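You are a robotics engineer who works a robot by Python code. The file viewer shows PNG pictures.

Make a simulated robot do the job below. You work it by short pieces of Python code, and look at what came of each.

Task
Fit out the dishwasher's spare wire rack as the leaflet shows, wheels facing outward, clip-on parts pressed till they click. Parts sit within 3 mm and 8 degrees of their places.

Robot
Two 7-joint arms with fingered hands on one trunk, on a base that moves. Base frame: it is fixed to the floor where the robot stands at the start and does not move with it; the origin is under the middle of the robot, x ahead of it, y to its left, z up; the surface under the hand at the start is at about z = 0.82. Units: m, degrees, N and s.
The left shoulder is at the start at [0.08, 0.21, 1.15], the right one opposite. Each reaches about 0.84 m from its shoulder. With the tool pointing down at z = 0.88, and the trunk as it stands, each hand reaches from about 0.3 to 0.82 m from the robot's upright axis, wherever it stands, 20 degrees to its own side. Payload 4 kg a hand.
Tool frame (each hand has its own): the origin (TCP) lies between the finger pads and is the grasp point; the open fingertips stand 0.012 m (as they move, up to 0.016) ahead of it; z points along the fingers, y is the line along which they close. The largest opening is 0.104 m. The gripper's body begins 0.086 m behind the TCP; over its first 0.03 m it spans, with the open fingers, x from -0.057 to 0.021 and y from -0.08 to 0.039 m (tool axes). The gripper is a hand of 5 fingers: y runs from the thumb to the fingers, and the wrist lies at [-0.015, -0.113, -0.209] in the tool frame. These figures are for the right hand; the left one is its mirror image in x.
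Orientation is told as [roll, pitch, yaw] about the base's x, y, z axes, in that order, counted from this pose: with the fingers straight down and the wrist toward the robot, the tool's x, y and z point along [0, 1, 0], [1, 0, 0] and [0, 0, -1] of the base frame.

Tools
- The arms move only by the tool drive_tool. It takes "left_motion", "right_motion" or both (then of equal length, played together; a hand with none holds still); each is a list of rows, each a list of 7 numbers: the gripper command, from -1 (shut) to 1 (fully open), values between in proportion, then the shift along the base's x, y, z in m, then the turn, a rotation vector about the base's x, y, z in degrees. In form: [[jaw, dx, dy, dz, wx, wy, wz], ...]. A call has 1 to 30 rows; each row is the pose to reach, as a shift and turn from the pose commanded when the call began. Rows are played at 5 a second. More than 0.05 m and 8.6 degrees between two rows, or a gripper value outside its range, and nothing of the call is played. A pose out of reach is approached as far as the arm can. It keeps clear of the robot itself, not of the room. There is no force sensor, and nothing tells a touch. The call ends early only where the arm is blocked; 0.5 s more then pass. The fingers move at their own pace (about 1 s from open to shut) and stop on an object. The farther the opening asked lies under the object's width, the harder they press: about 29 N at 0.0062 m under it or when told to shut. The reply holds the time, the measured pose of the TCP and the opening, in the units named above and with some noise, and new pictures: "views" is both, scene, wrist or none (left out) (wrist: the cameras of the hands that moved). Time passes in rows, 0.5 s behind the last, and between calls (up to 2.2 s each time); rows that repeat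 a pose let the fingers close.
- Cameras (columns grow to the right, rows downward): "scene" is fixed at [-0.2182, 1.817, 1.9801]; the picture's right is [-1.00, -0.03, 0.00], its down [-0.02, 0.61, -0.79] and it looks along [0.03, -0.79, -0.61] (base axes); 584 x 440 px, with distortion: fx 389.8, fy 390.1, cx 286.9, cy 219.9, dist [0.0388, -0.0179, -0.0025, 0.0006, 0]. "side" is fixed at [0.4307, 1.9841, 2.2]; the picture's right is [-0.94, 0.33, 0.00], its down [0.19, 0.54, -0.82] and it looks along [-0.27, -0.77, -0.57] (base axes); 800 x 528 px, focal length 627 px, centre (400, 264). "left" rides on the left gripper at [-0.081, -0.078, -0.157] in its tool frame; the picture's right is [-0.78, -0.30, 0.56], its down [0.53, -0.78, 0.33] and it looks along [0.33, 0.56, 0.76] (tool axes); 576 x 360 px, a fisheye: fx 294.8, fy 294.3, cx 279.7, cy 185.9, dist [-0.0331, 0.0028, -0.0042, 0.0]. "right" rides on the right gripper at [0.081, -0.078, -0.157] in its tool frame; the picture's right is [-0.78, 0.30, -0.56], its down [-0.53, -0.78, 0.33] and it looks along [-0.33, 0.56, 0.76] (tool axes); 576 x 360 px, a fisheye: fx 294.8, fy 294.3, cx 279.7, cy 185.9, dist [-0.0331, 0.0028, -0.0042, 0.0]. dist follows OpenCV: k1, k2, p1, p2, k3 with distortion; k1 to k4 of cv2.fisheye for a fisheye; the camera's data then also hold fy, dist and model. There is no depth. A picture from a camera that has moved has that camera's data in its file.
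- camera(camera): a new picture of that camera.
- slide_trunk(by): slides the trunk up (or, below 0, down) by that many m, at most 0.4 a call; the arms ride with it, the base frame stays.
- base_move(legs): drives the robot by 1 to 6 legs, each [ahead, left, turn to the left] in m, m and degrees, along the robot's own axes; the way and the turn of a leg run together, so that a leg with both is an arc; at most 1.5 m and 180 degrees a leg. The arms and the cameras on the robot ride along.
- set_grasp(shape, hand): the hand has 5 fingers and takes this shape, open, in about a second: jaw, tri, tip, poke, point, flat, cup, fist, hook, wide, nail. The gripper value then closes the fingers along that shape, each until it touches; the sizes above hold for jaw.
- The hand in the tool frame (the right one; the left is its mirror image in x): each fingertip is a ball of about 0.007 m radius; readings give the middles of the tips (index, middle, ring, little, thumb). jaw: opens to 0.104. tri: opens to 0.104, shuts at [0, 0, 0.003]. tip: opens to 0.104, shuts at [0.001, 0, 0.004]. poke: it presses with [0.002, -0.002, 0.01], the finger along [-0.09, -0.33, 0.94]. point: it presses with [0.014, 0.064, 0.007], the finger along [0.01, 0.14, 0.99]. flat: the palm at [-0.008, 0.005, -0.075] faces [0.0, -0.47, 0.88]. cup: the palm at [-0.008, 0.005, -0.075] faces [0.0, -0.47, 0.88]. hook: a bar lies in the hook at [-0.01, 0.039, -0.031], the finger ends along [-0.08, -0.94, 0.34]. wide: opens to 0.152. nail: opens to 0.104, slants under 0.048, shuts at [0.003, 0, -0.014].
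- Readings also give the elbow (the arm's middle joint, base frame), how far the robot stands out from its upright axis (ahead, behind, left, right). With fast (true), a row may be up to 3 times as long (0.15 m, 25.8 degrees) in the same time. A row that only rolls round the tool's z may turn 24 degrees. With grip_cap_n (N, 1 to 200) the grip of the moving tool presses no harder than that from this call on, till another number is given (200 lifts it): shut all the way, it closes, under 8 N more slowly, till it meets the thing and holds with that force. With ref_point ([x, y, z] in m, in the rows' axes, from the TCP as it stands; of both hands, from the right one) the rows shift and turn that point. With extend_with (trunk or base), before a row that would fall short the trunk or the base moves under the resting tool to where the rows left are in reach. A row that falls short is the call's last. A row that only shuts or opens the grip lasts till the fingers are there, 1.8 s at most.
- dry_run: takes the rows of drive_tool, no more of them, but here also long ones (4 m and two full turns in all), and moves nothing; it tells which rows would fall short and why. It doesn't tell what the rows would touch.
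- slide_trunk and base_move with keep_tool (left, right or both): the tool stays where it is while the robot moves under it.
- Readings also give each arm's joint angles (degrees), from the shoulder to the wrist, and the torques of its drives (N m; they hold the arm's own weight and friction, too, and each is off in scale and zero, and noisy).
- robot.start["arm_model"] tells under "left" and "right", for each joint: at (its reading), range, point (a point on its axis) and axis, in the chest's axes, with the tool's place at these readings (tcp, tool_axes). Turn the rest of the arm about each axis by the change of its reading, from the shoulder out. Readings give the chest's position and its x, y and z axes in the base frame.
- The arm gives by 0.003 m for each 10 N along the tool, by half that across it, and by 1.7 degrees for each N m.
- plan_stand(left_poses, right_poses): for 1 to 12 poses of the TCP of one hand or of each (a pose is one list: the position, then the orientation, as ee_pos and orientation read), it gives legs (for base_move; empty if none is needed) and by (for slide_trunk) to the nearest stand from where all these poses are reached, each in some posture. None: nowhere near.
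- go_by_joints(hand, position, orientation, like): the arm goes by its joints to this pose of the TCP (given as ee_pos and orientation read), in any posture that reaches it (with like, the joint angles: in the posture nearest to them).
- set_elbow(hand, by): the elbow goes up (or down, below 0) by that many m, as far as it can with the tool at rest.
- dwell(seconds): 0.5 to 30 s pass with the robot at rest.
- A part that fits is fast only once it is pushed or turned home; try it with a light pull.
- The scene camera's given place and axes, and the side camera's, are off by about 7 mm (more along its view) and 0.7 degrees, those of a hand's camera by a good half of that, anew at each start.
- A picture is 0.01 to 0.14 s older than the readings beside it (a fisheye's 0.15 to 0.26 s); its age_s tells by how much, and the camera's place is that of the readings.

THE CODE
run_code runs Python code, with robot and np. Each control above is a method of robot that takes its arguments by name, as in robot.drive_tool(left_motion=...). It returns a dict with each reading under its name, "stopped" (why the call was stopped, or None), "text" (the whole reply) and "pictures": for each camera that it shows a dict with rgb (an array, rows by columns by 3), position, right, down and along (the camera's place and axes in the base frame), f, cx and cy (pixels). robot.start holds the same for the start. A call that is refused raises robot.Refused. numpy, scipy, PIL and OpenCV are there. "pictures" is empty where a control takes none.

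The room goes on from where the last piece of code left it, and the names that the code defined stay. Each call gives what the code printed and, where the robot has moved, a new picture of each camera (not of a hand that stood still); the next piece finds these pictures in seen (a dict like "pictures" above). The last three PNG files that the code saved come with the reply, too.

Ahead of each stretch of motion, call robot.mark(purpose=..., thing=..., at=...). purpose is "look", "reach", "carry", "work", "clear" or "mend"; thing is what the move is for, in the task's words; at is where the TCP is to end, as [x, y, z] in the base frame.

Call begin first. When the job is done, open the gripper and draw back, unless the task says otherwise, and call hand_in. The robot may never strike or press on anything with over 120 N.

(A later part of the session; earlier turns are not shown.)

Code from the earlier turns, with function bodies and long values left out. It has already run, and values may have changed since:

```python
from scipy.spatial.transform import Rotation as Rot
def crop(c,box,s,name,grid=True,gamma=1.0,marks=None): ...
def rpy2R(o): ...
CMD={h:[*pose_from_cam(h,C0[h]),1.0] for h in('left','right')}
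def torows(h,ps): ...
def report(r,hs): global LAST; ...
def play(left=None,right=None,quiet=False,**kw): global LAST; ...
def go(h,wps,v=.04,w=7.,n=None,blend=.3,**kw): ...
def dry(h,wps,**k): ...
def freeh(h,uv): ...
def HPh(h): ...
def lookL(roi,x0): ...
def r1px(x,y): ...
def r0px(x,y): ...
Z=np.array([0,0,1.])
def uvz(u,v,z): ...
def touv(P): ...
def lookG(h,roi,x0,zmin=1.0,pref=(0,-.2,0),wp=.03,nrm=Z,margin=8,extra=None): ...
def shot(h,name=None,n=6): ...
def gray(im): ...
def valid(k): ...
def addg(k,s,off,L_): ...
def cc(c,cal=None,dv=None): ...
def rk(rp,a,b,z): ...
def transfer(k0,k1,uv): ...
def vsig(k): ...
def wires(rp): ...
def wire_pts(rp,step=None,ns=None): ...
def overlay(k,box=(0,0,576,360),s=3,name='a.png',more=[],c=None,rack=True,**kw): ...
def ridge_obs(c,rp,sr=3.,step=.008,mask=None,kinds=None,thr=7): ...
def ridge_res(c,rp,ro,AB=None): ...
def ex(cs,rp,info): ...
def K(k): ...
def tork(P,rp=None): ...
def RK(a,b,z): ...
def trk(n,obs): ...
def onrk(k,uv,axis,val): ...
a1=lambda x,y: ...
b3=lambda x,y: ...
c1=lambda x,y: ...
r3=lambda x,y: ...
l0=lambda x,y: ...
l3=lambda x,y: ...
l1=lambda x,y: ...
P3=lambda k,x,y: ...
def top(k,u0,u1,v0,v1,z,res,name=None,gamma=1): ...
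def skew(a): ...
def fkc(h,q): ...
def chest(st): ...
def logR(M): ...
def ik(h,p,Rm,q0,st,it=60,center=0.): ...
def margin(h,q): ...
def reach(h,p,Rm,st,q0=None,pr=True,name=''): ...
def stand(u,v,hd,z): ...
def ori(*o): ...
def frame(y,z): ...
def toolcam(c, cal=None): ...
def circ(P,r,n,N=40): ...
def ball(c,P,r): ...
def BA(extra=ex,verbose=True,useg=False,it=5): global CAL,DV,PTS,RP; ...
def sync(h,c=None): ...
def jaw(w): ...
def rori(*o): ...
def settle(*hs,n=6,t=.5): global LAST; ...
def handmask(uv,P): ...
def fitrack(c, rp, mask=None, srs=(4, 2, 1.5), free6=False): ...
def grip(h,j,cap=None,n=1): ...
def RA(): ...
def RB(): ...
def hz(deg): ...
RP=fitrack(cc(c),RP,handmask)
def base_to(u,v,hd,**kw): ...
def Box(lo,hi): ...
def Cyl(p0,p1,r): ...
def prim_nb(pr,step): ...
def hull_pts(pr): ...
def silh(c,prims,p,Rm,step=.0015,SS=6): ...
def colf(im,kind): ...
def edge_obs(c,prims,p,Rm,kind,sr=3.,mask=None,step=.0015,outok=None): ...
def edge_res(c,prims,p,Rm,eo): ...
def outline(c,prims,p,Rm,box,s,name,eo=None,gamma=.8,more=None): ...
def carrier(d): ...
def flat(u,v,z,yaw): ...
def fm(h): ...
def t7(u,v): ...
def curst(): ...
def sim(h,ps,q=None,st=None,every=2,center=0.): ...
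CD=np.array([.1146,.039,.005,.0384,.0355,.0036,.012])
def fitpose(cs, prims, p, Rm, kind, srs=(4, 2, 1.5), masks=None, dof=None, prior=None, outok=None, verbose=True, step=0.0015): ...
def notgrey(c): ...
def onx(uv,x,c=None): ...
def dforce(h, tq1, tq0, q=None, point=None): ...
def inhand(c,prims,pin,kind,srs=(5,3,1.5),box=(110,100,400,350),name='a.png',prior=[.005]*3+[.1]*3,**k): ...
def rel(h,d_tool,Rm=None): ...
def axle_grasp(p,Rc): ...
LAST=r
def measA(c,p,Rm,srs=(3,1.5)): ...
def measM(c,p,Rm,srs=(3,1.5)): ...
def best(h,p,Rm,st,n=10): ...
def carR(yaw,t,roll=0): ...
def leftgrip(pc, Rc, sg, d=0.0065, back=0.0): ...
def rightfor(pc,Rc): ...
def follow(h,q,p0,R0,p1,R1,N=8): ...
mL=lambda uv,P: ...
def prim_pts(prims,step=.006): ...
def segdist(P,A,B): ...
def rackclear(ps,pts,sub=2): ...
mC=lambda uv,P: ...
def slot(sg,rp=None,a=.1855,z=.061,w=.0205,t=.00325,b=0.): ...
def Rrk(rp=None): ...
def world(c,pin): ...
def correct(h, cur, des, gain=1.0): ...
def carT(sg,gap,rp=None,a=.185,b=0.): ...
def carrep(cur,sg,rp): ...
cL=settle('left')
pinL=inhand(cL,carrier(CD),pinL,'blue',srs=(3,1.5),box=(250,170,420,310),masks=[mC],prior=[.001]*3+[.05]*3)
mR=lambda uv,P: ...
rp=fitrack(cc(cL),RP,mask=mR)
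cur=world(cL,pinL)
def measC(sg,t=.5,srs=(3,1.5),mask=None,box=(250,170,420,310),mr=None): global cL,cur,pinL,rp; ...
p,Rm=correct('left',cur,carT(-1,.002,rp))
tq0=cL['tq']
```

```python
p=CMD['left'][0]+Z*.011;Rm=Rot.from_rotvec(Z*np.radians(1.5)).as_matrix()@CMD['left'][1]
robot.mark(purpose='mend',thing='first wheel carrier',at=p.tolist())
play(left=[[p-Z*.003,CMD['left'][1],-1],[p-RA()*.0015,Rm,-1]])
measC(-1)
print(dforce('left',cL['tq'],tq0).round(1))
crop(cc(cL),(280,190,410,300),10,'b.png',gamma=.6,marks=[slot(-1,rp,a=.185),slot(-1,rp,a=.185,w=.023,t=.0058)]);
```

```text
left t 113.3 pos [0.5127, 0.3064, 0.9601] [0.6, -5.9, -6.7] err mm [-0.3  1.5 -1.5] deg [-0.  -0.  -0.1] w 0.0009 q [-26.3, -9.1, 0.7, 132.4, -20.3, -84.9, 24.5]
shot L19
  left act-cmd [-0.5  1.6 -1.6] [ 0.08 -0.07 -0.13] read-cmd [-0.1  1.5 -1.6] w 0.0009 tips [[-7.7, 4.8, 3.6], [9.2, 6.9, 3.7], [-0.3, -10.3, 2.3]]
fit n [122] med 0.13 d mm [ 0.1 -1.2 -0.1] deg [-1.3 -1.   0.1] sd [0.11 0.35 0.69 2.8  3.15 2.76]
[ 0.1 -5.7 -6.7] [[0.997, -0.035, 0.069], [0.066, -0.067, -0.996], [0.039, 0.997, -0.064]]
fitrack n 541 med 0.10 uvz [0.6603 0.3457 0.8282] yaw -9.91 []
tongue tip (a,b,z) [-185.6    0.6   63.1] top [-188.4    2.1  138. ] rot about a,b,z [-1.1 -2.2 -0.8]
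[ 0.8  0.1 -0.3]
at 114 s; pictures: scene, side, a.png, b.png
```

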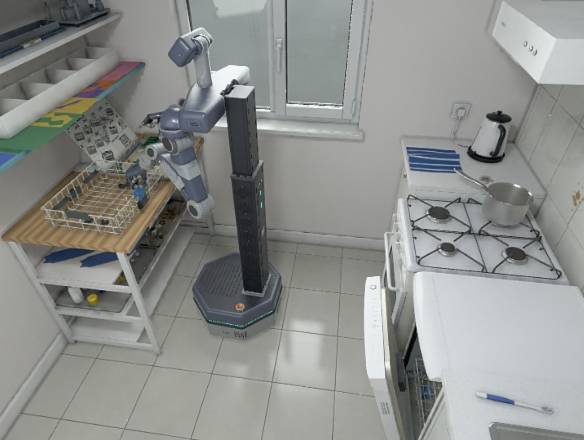

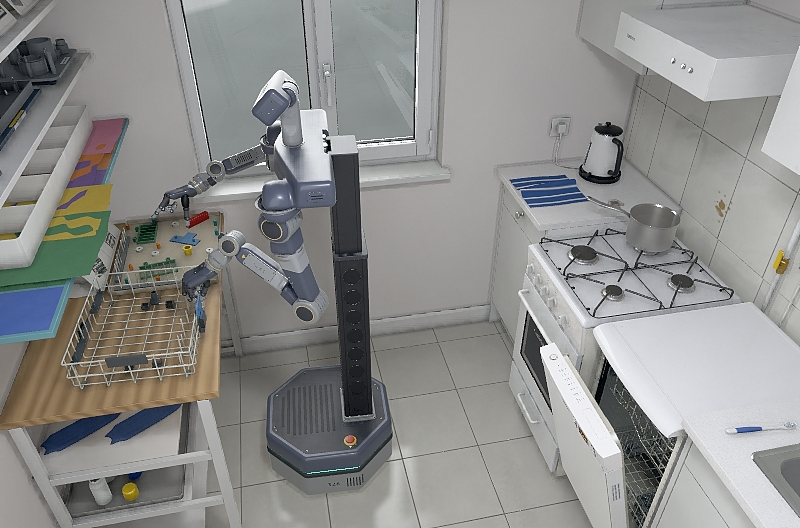

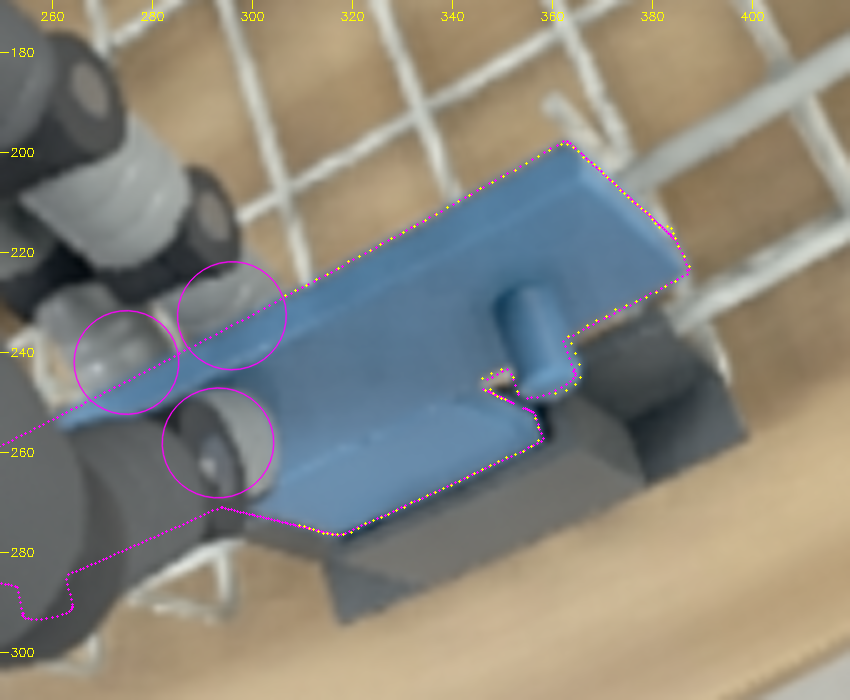

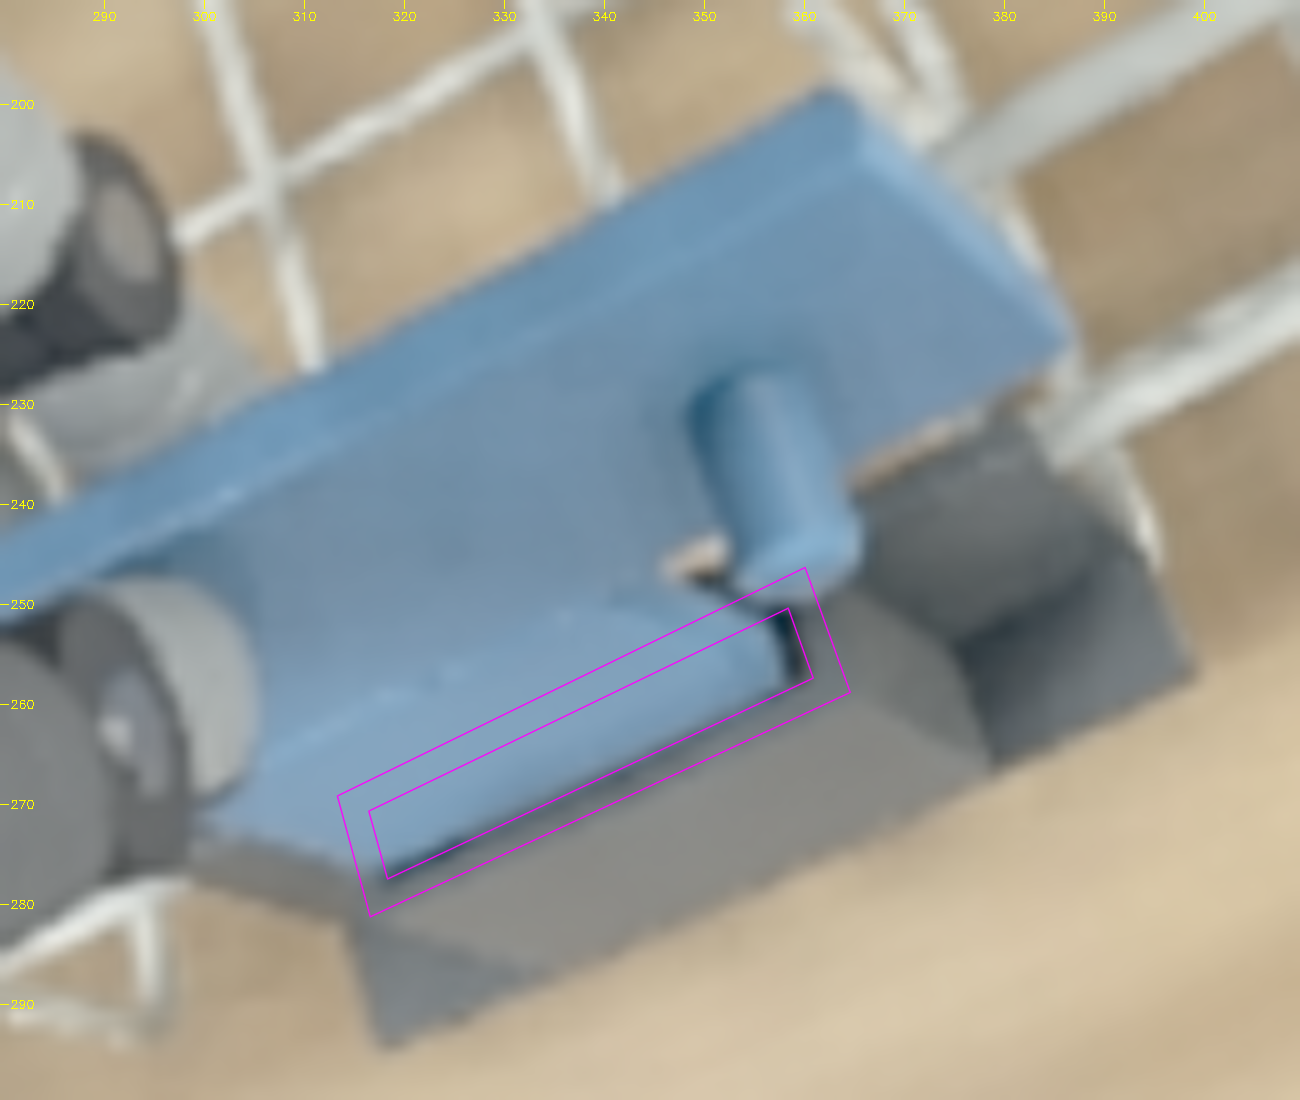

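```python
def zerr(h): return (np.array(LAST[h+'_ee_pos'])-CMD[h][0])*1e3
p=CMD['left'][0]+RA()*.0003-RB()*.0009;Rm=CMD['left'][1]
robot.mark(purpose='carry',thing='first wheel carrier',at=(p-Z*.012).tolist())
play(left=[[p-Z*d,Rm,-1] for d in (.001,.003,.006)])
F=dforce('left',LAST['left_joint torques'],tq0);print(F.round(1))
if zerr('left')[2]<1.0 and F[2]<4:
    play(left=[[p-Z*d,Rm,-1] for d in (.009,.012)])
measC(-1,mask=lambda uv,P:mC(uv,P)&(uv[:,1]<248))
print(dforce('left',cL['tq'],tq0).round(1))
crop(cc(cL),(280,190,410,300),10,'b.png',gamma=.6,marks=[slot(-1,rp,a=.185),slot(-1,rp,a=.185,w=.023,t=.0058)]);
```

```text
left t 114.9 pos [0.5129, 0.3049, 0.9549] [0.6, -5.9, -6.7] err mm [-0.2  0.9 -0.7] deg [-0.  -0.  -0.1] w 0.0009 q [-26.4, -9.8, 0.5, 131.6, -20.6, -83.6, 25.4]
[0.2 0.3 0.1]
left t 115.6 pos [0.513, 0.3054, 0.9498] [0.6, -5.9, -6.7] err mm [-0.1  1.4  0.2] deg [-0.  -0.  -0.1] w 0.0013 q [-26.4, -10.6, 0.5, 130.8, -20.7, -82.1, 25.9]
shot L20
  left act-cmd [ 0.1  1.6 -0.2] [ 0.07 -0.1   0.01] read-cmd [-0.2  1.5  0.1] w 0.0013 tips [[-8.9, 4.7, 4.0], [9.2, 6.9, 3.7], [-0.3, -10.3, 2.3]]
fit n [73] med 0.14 d mm [-0.5  0.2 -0.2] deg [1.2 0.7 0.8] sd [0.16 0.48 0.97 5.16 5.51 5.36]
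[-0.4 -5.5 -6.9] [[0.996, -0.022, 0.083], [0.08, -0.088, -0.993], [0.029, 0.996, -0.086]]
fitrack n 522 med 0.10 uvz [0.6604 0.3474 0.8283] yaw -9.78 []
tongue tip (a,b,z) [-186.    -1.    52.4] top [-187.2   -0.4  127.4] rot about a,b,z [-0.5 -0.9 -1.5]
[ 1.4  0.  -0.9]
at 116 s; pictures: scene, left, side, a.png, b.png
```

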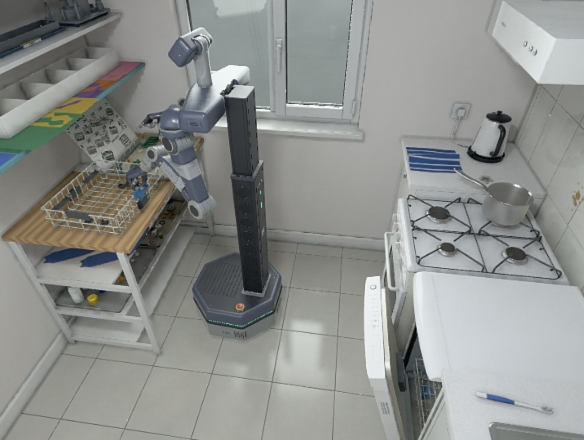

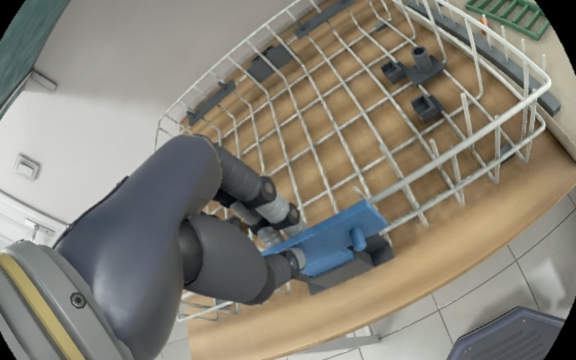

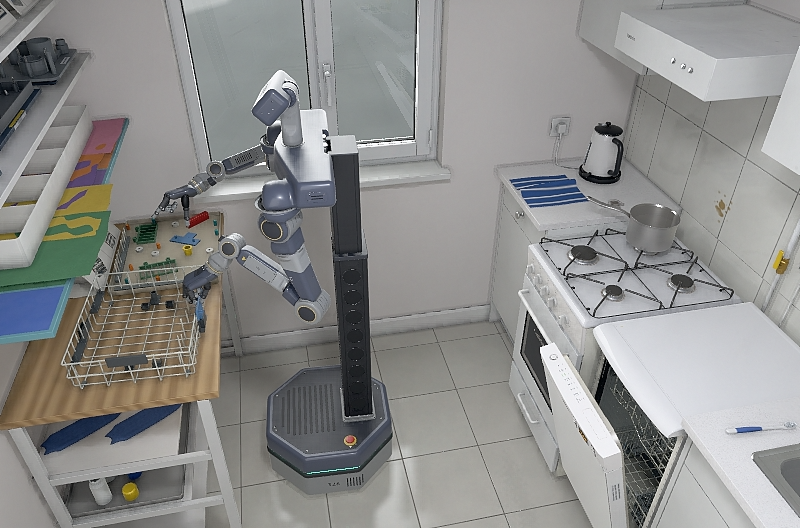

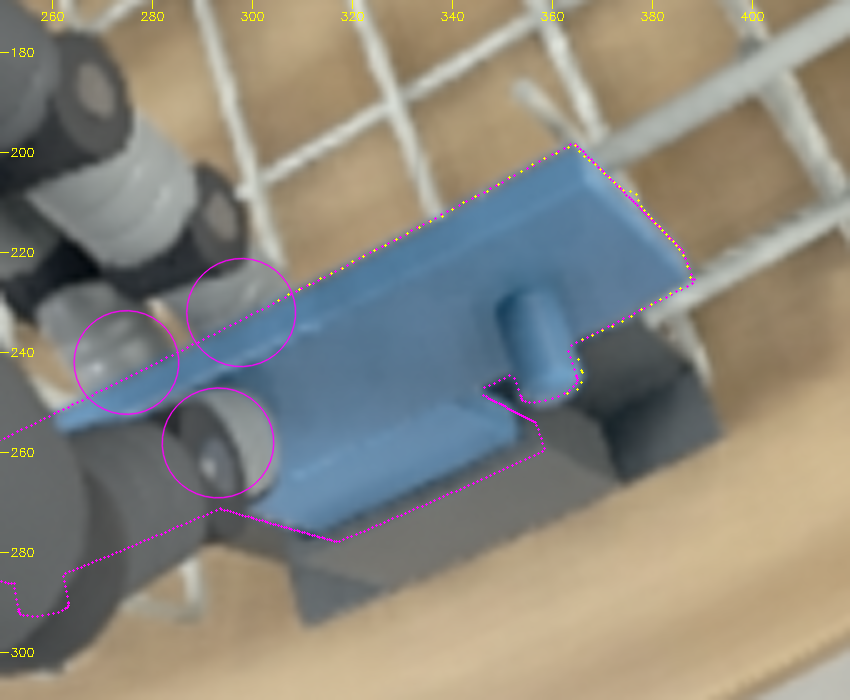

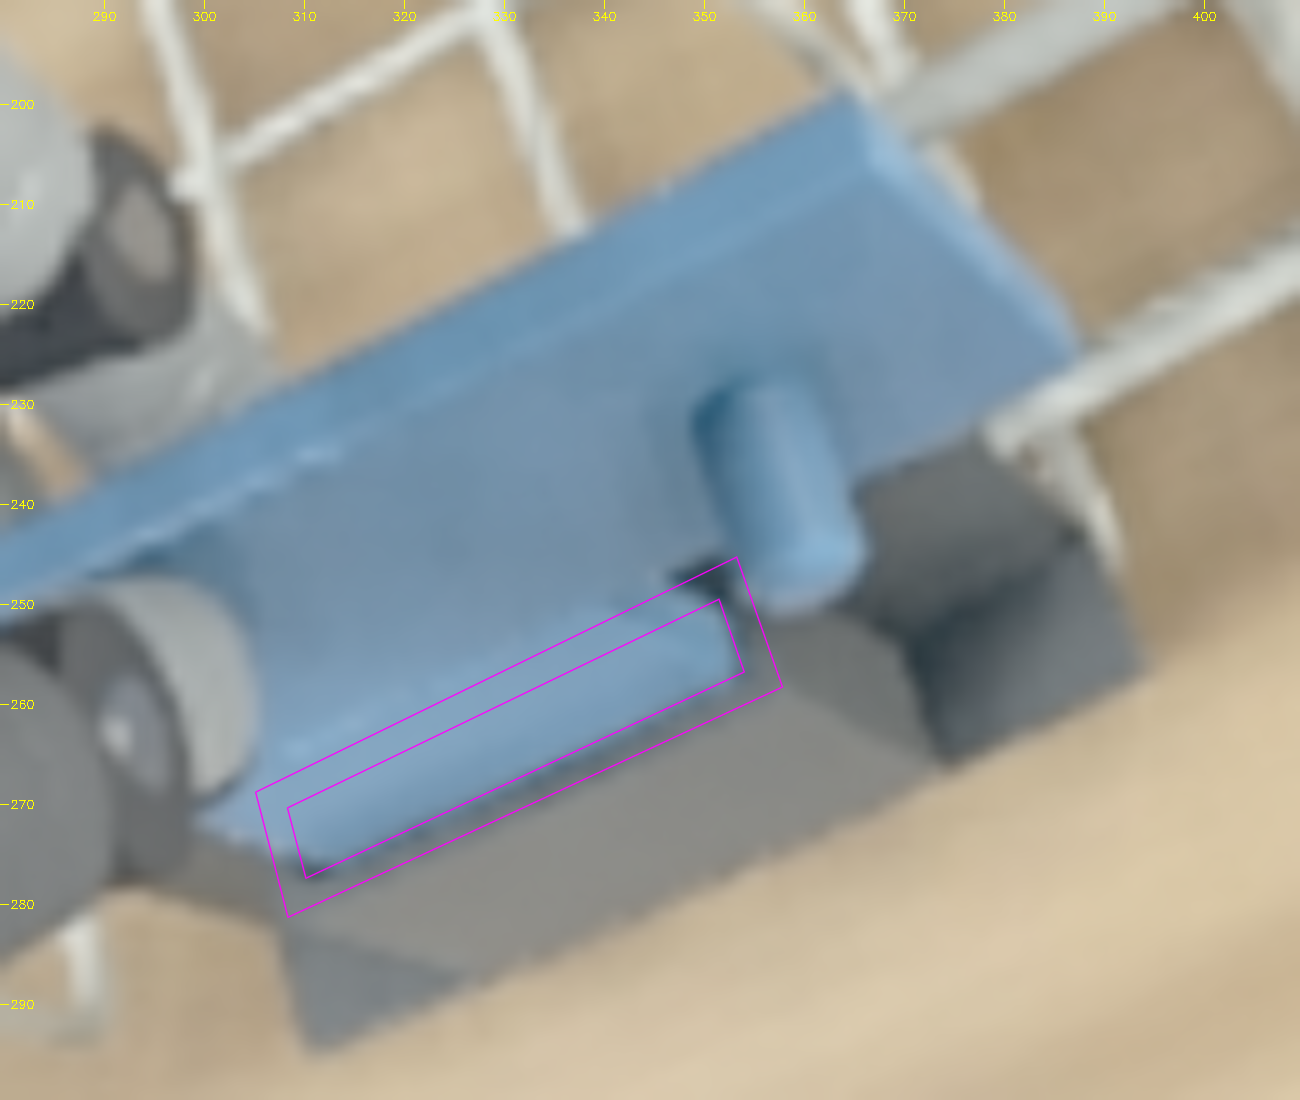

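```python
grip('left',jaw(.011))
measC(-1,srs=(9,5,2),mask=lambda uv,P:(uv[:,0]>312)&(uv[:,1]<248))
crop(cc(cL),(260,190,410,300),9,'b.png',gamma=.6,marks=[slot(-1,rp,a=.185)]);
```

```text
left t 117.4 pos [0.5129, 0.3054, 0.9498] [0.6, -5.9, -6.7] err mm [-0.2  1.4  0.2] deg [-0.  -0.  -0.1] w 0.0121 q [-26.4, -10.6, 0.5, 130.9, -20.7, -82.2, 25.9]
shot L21
  left act-cmd [ 0.2  1.6 -0.1] [ 0.04 -0.11  0.01] read-cmd [-0.2  1.4  0.2] w 0.0122 tips [[-8.8, 13.0, 4.4], [8.5, 13.4, 3.9], [0.7, -14.4, 3.1]]
fit n [18] med 0.08 d mm [-0.4 -0.3  0.2] deg [ 2.9 -0.6  1. ] sd [ 0.77  1.17  1.03 93.09 21.39 47.92]
[-0.8 -5.8 -6.8] [[0.994, -0.03, 0.101], [0.096, -0.139, -0.986], [0.043, 0.99, -0.136]]
fitrack n 524 med 0.11 uvz [0.6605 0.3473 0.8283] yaw -9.77 []
tongue tip (a,b,z) [-190.2   -2.4   52.2] top [-187.6   -0.9  127.1] rot about a,b,z [-1.2  2.  -2.5]
at 118 s; pictures: scene, left, side, a.png, b.png
```

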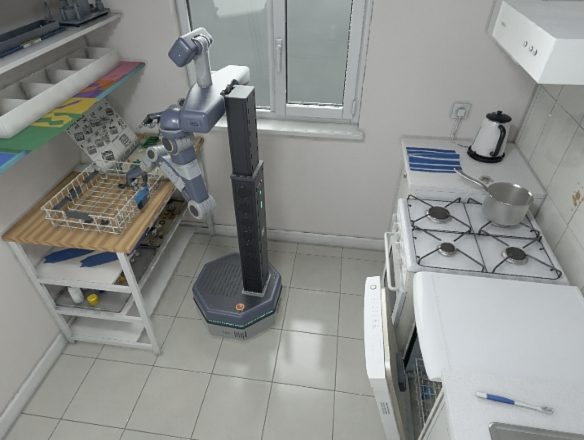

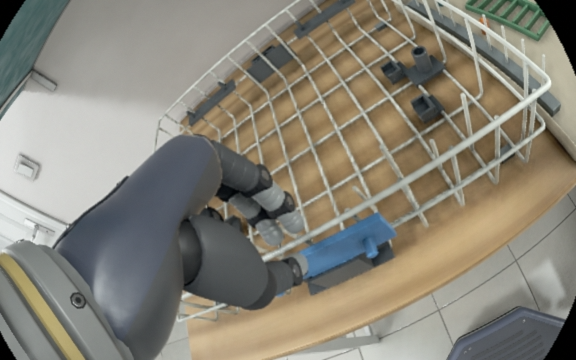

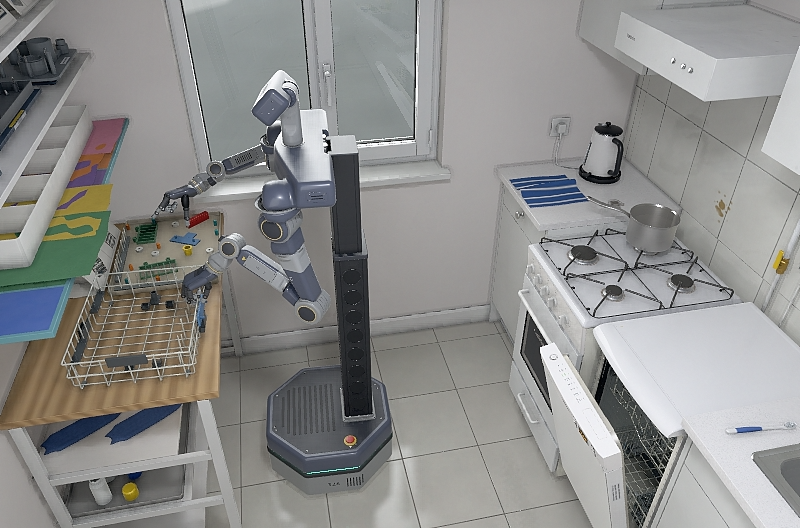

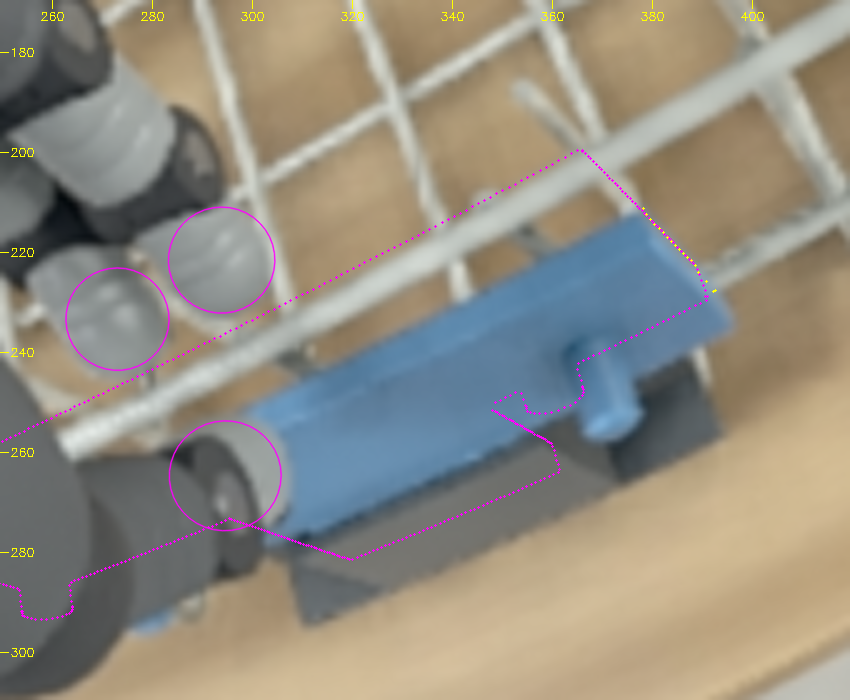

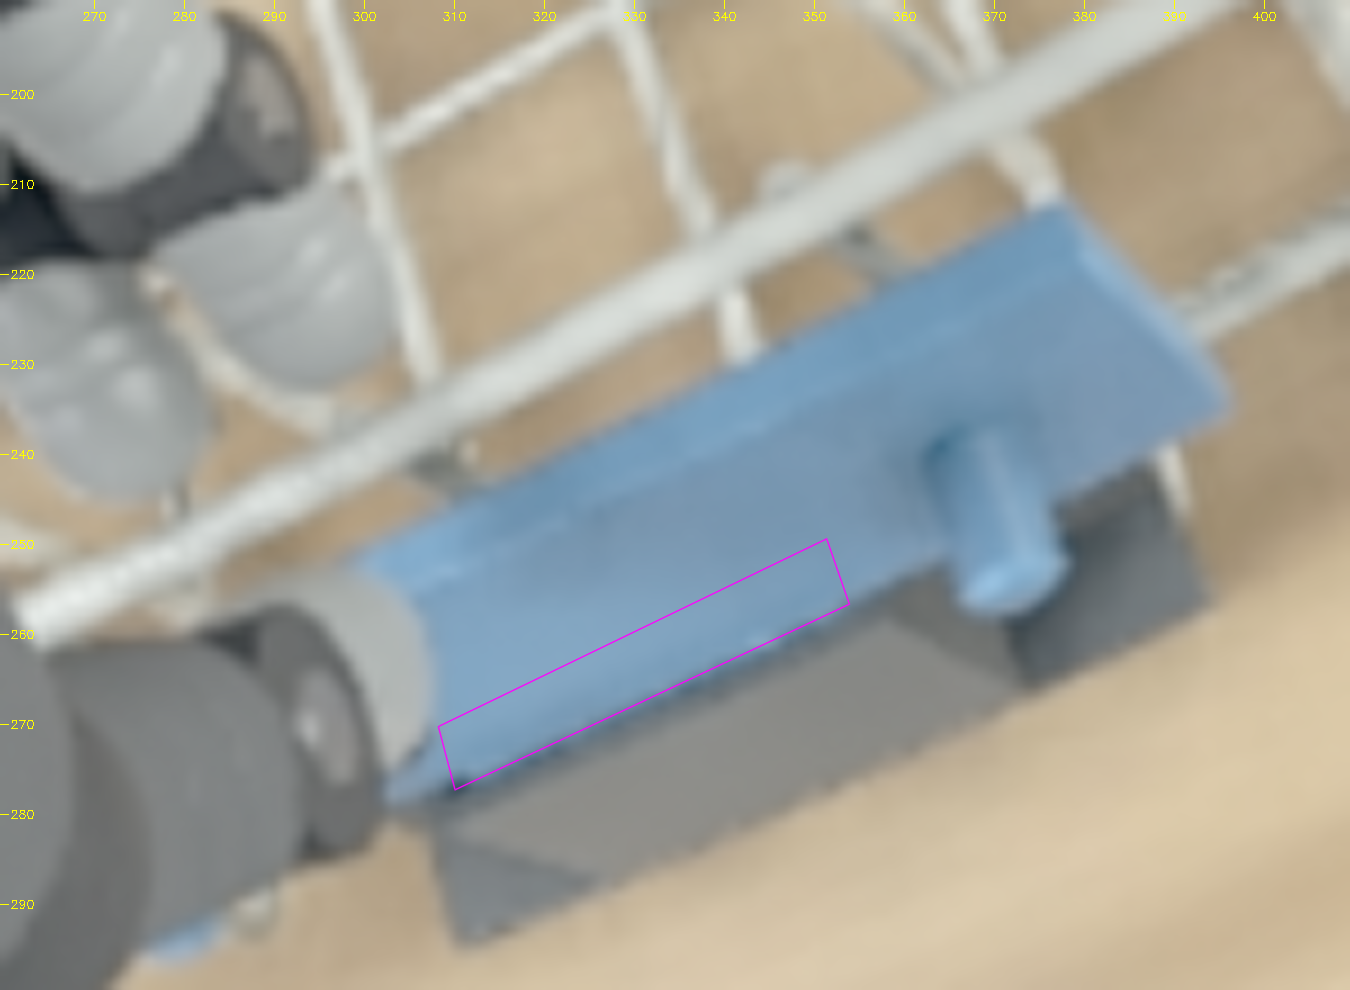

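```python
def seatfit(c,sg,rp,g0=-.032,mask=None,box=(260,190,410,300),name='a.png',srs=(5,3,1.5),prior=[.0005,.0005,.005,.03,.03,.03]):
    p0,R0=carT(sg,g0,rp);B=np.zeros((6,6));Rr=Rrk(rp);B[:3,:3]=Rr;B[3:,3:]=Rr
    bar=[carrier(CD)[i] for i in(0,2,3)];m=R0@[0,.04,0]
    pr_=[(x[0],x[1]-[0,.04,0],x[2]-[0,.04,0],*x[3:]) for x in bar]
    p,Rm,E=fitpose([cc(c)],pr_,p0+m,R0,'blue',srs=srs,masks=[mask] if mask else None,dof=B,prior=prior)
    outline(cc(c),pr_,p,Rm,box,8,name,E[0],gamma=.7);cur=(p-Rm@[0,.04,0],Rm);carrep(cur,sg,rp);return cur
mS=lambda uv,P:(uv[:,0]>309)&~((uv[:,0]<360)&(uv[:,1]>250))
cur=seatfit(cL,-1,rp,mask=mS)
```

```text
fit n [85] med 0.13 d mm [-2.   0.2  1.5] deg [ 0.5 -0.1 -1.1] sd [0.56 0.22 1.31 5.88 5.47 4.51]
tongue tip (a,b,z) [-187.     0.1   30.5] top [-187.    -0.6  105.5] rot about a,b,z [ 0.6 -0.  -1.1]
at 118 s; pictures: a.png
```

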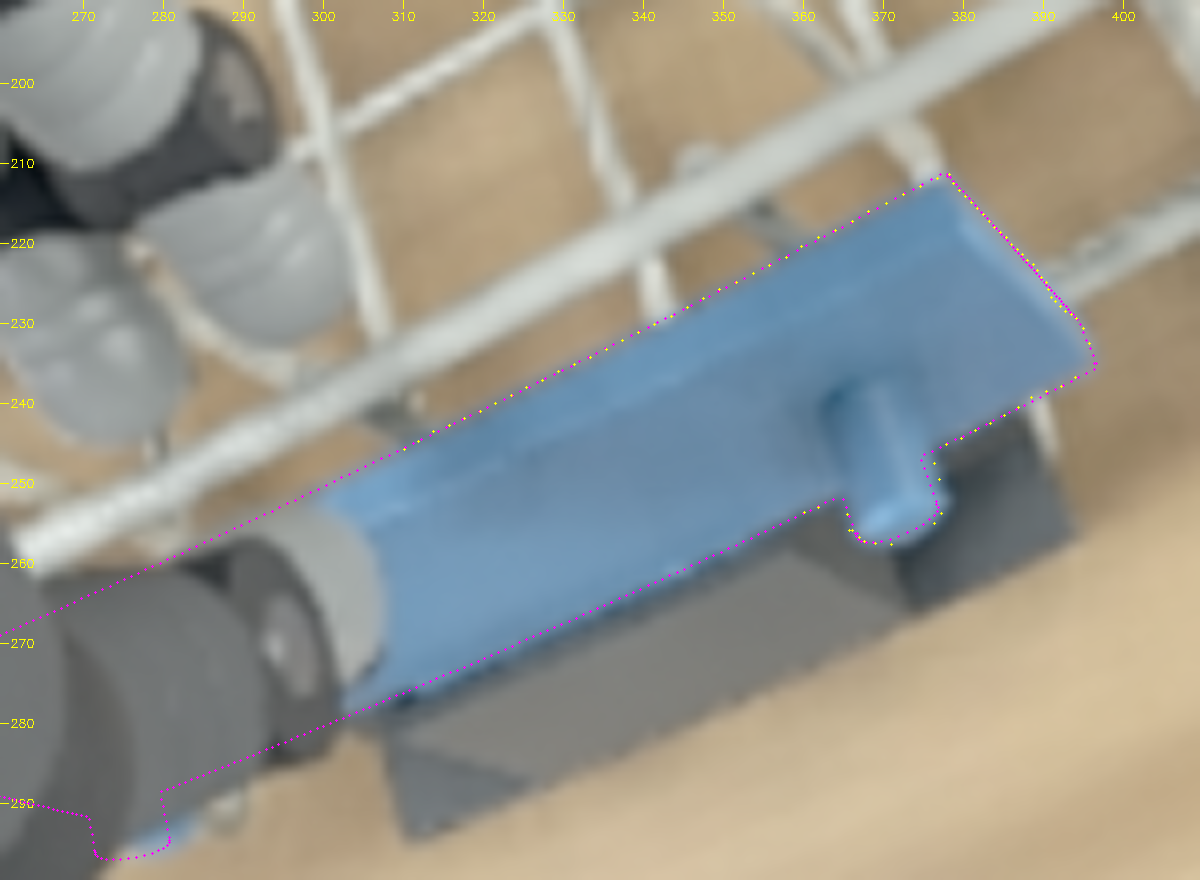

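```python
RP=rp.copy()*.5+RP*.5
Rm=CMD['left'][1];tipL=np.array([0,.0065,.0135])
def ptool(P,Rm,pt): return P-Rm@pt
pP=ptool(RK(-.1868,0,.1008),Rm,tipL)-np.array([0,.001,0])
robot.mark(purpose='work',thing='first wheel carrier',at=pP.tolist())
go('left',[(CMD['left'][0]+Z*.005,None,jaw(.006)),(pP+Z*.011,None,-1)],v=.008)
c0=settle('left');tq0=c0['tq'];cur=seatfit(c0,-1,fitrack(cc(c0),RP,mask=mR),mask=mS,name='a.png')
def pressrep(h,pt,tq0):
    P=np.array(LAST[h+'_ee_pos'])+rpy2R(LAST[h+'_orientation'])@pt
    print('  tip',(tork(P)*1e3).round(1),'err',zerr(h).round(1),'F',(dforce(h,LAST[h+'_joint torques'],tq0)@Rrk()).round(1),'w',LAST[h+'_grip_width'],(np.array(LAST[h+'_fingertips'])[[0,1,4]]*1e3).round(1).tolist())
pressrep('left',tipL,tq0)
go('left',[(pP+Z*.000,None,-1)],v=.004,quiet=True);pressrep('left',tipL,tq0)
c1=settle('left');cur=seatfit(c1,-1,fitrack(cc(c1),RP,mask=mR),mask=mS,name='b.png')
```

```text
left t 119.0 pos [0.502, 0.3051, 0.9533] [0.6, -5.9, -6.8] err mm [-0.3  0.2  0.2] deg [-0.  -0.  -0.2] w 0.0 q [-27.2, -12.3, -0.7, 132.7, -22.0, -82.8, 27.3]
shot L22
  left act-cmd [-0.4 -0.1 -0.2] [ 0.11 -0.14 -0.07] read-cmd [-0.3  0.2 -0.2] w 0.0 tips [[-9.2, 2.3, 4.7], [9.6, 1.8, 2.8], [-0.7, -4.4, 1.6]]
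fitrack n 539 med 0.11 uvz [0.6601 0.346  0.8293] yaw -9.90 []
fit n [86] med 0.14 d mm [-2.7 -0.2  2. ] deg [ 0.6 -0.2 -0.8] sd [0.76 0.28 1.66 7.11 6.71 5.45]
tongue tip (a,b,z) [-187.6   -0.3   31. ] top [-187.7   -1.2  106. ] rot about a,b,z [ 0.7 -0.1 -0.8]
  tip [-187.    -0.9  111.6] err [-0.3  0.2 -0.2] F [0. 0. 0.] w 0.0 [[-9.2, 2.3, 4.7], [9.6, 1.8, 2.8], [-0.7, -4.4, 1.6]]
  tip [-185.6   -0.5  100.6] err [ 1.1  0.4 -0.2] F [ 0.9 -0.4 -0.5] w 0.0 [[-8.9, 3.5, 3.6], [9.7, 1.9, 3.1], [-0.3, -2.7, 1.9]]
shot L23
  left act-cmd [ 0.9  1.2 -1.9] [-0.09 -0.13 -0.09] read-cmd [ 1.1  0.4 -0.2] w 0.0 tips [[-8.4, 3.0, 4.2], [10.3, 1.5, 3.0], [-0.3, -2.7, 1.9]]
fitrack n 534 med 0.12 uvz [0.6613 0.3458 0.8279] yaw -9.85 []
fit n [83] med 0.16 d mm [-3.2  0.4  1.8] deg [ 0.7 -0.8 -0.3] sd [0.69 0.24 1.41 7.3  6.44 5.87]
tongue tip (a,b,z) [-187.8    0.4   30.8] top [-188.7   -0.7  105.8] rot about a,b,z [ 0.8 -0.7 -0.3]
at 122 s; pictures: scene, left, side, a.png, b.png
```

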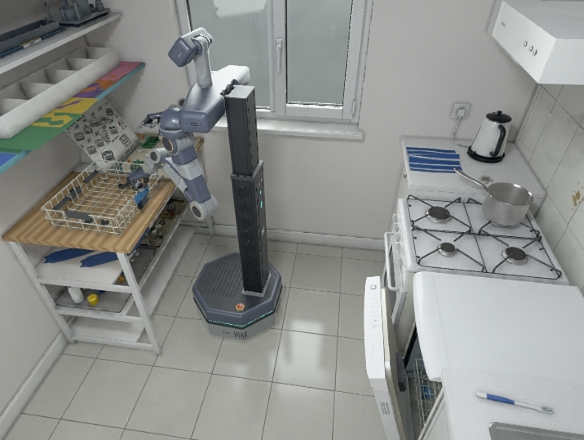

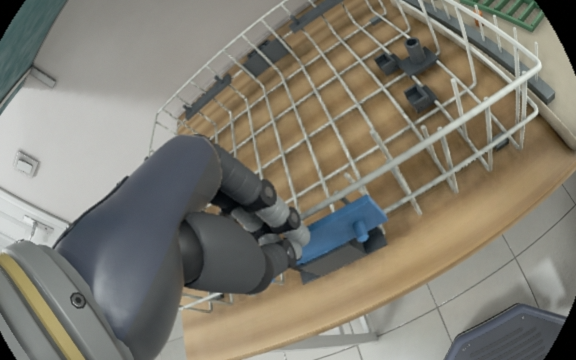

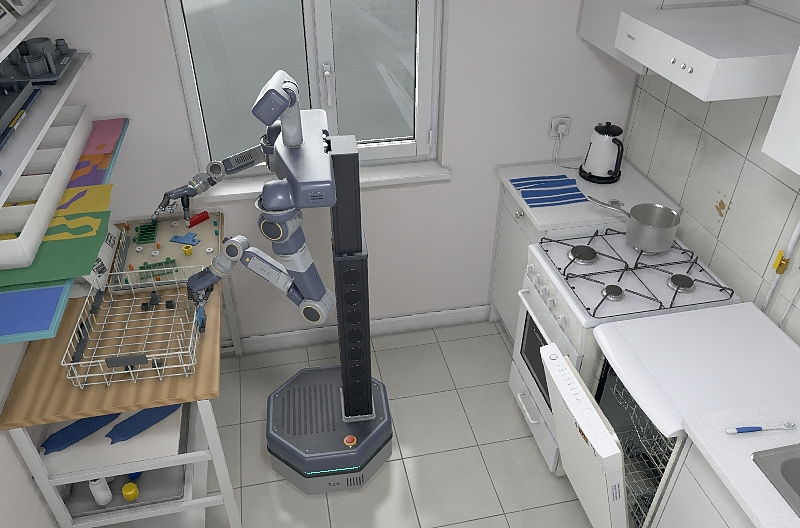

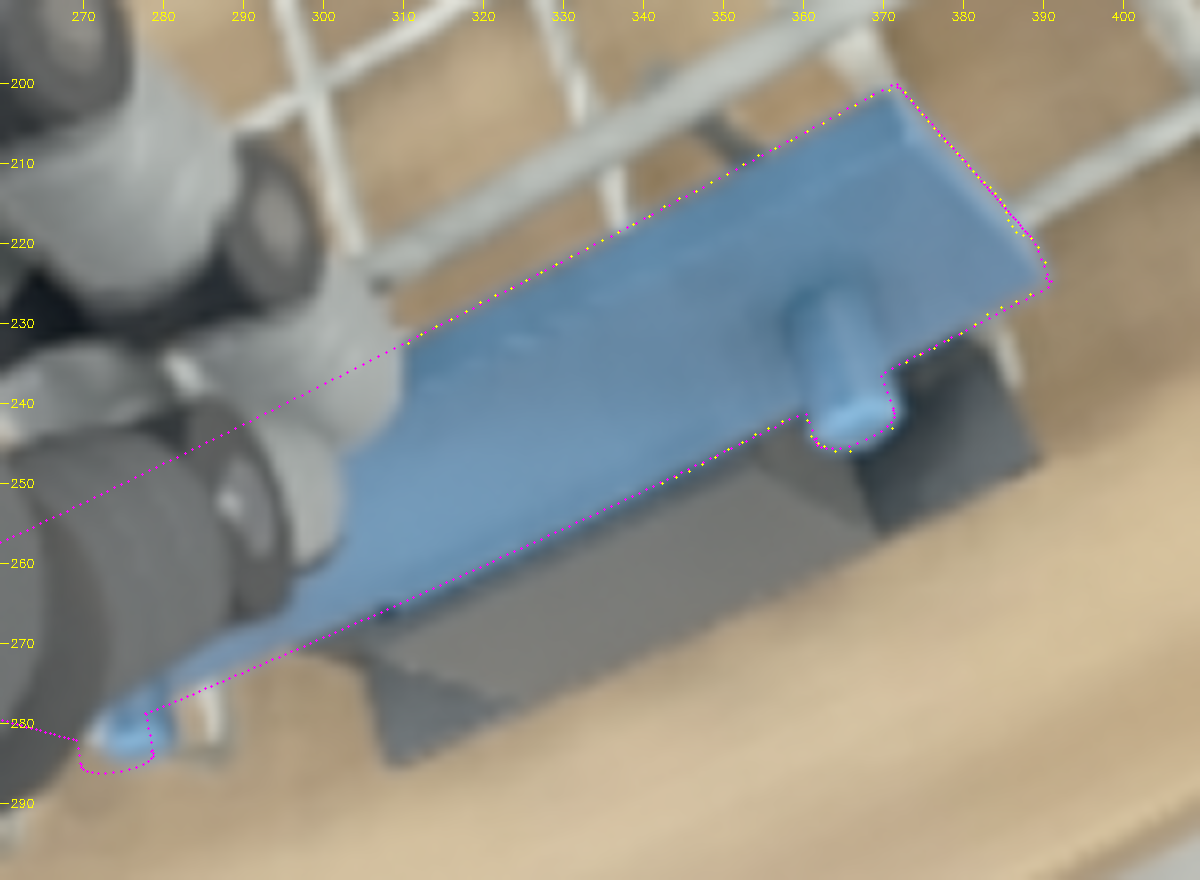

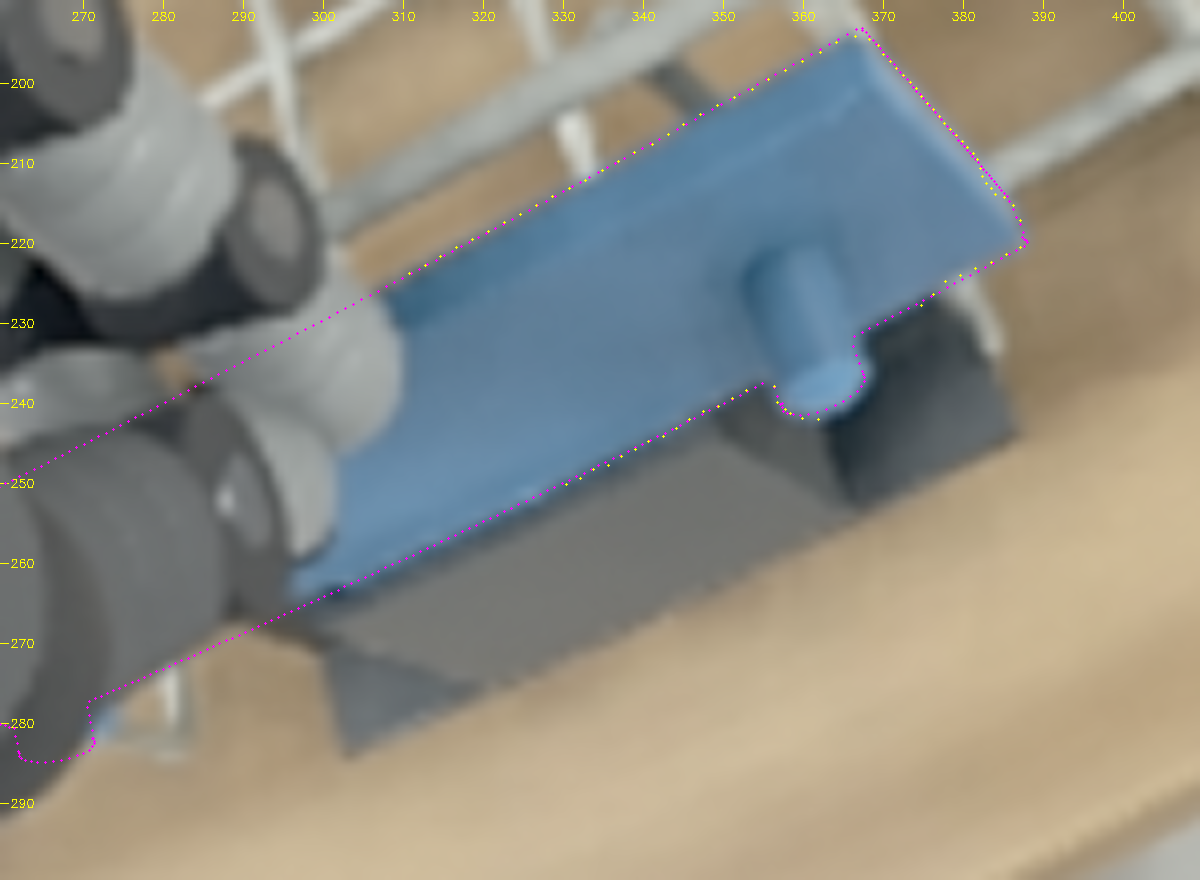

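```python
rp0=fitrack(cc(c0),RP,mask=mR)
mS2=lambda uv,P:((uv[:,0]>311)|((uv[:,1]>276)&(uv[:,0]>273))|((uv[:,1]>268)&(uv[:,0]>290)))
cur=seatfit(c0,-1,rp0,g0=-.035,mask=mS2,name='a.png',srs=(3,1.5))
tp,tR=c1['pose'];rp1=fitrack(cc(c1),RP,mask=mR);print((tork(tp+c1['tips'][[0,1,4]]@tR.T,rp1)*1e3).round(1))
```

```text
fitrack n 539 med 0.11 uvz [0.6601 0.346  0.8293] yaw -9.90 []
fit n [130] med 0.15 d mm [-0.2  0.  -1.2] deg [ 0.4  1.3 -0.9] sd [0.21 0.21 0.48 5.42 3.57 3.54]
tongue tip (a,b,z) [-186.     0.1   24.7] top [-184.2   -0.2   99.7] rot about a,b,z [ 0.2  1.3 -0.9]
fitrack n 534 med 0.12 uvz [0.6613 0.3458 0.8279] yaw -9.85 []
[[-190.7   -7.6  108.3]
 [-193.3   11.   109.5]
 [-197.     0.1  110.1]]
at 122 s; pictures: a.png
```

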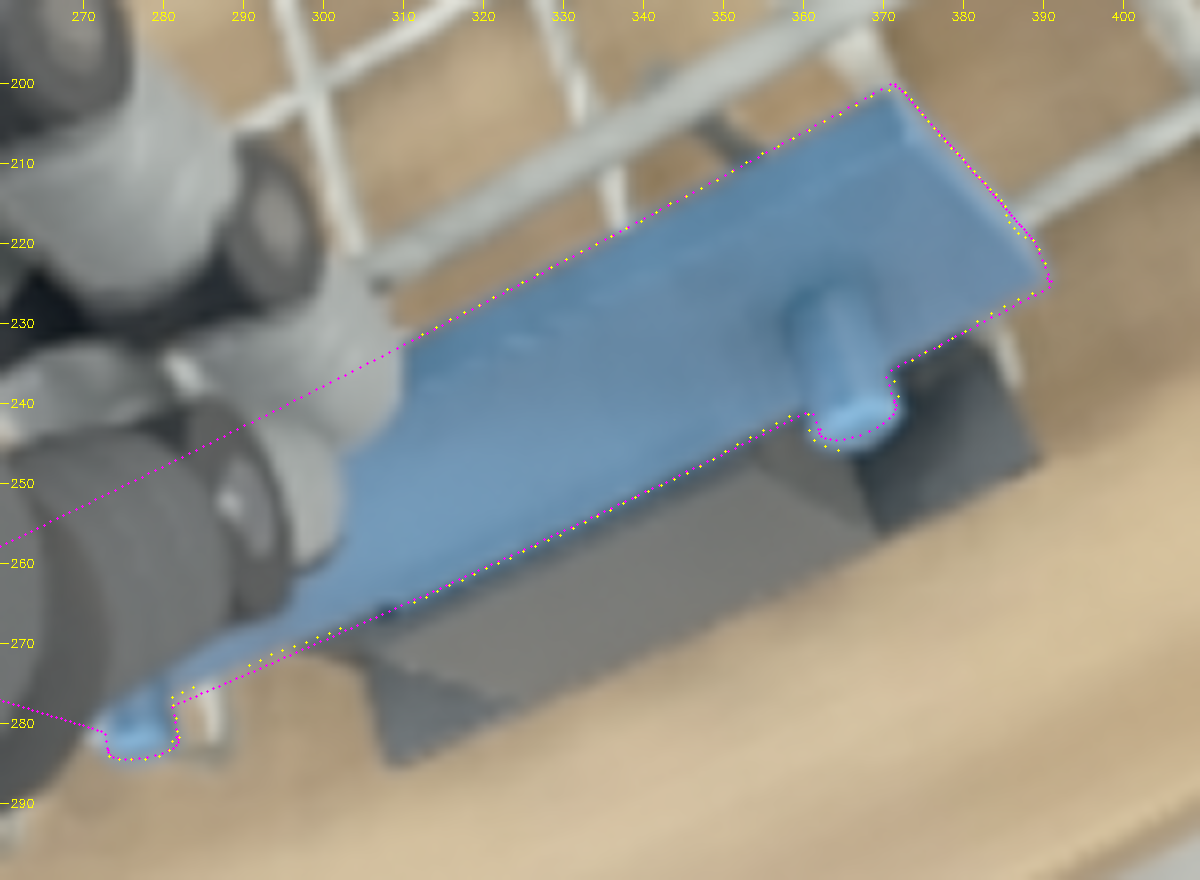

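```python
tipL=np.array([0,.003,.0125]);p0=CMD['left'][0].copy();pP=p0+RA()*.0038
play(left=[[p0+Z*.004+RA()*.001,Rm,-1],[pP+Z*.005,Rm,-1],[pP+Z*.002,Rm,-1],[pP-Z*.001,Rm,-1],[pP-Z*.004,Rm,-1]],quiet=True);pressrep('left',tipL,tq0)
play(left=[[pP-Z*.007,Rm,-1]],quiet=True);pressrep('left',tipL,tq0)
c1=settle('left');rp1=fitrack(cc(c1),RP,mask=mR,free6=True);cur=seatfit(c1,-1,rp1,g0=-.035,mask=mS,name='b.png',prior=[.0001,.0005,.005,.03,.003,.03])
```

```text
tip [-187.1    0.    99. ] err [-0.6  1.4  1.6] F [-0.2 -1.1  6.7] w 0.0 [[-8.4, 3.0, 4.2], [10.3, 1.5, 3.0], [-0.3, -2.7, 1.9]]
  tip [-186.6   -0.2   98.8] err [-0.2  1.1  4.3] F [ 1.2 -0.4 11.6] w 0.0 [[-7.7, 2.1, 4.2], [10.3, 1.5, 3.0], [-0.3, -2.7, 1.9]]
shot L24
  left act-cmd [ 1.3 -0.   6.3] [-0.44 -0.86 -0.09] read-cmd [-0.3  1.1  4.3] w 0.0 tips [[-7.7, 2.1, 4.2], [10.3, 1.5, 3.0], [-0.3, -2.7, 1.9]]
fitrack n 527 med 0.10 uvz [0.6615 0.3455 0.8297] yaw -9.88 [-0.03 -0.03]
fit n [76] med 0.08 d mm [-1.8  0.2  2.5] deg [ 0.2 -0.1 -1.2] sd [0.5  0.23 0.92 7.64 3.15 5.84]
tongue tip (a,b,z) [-186.8   -0.1   28.5] top [-186.9   -0.3  103.5] rot about a,b,z [ 0.2 -0.1 -1.2]
at 124 s; pictures: scene, left, side, b.png
```

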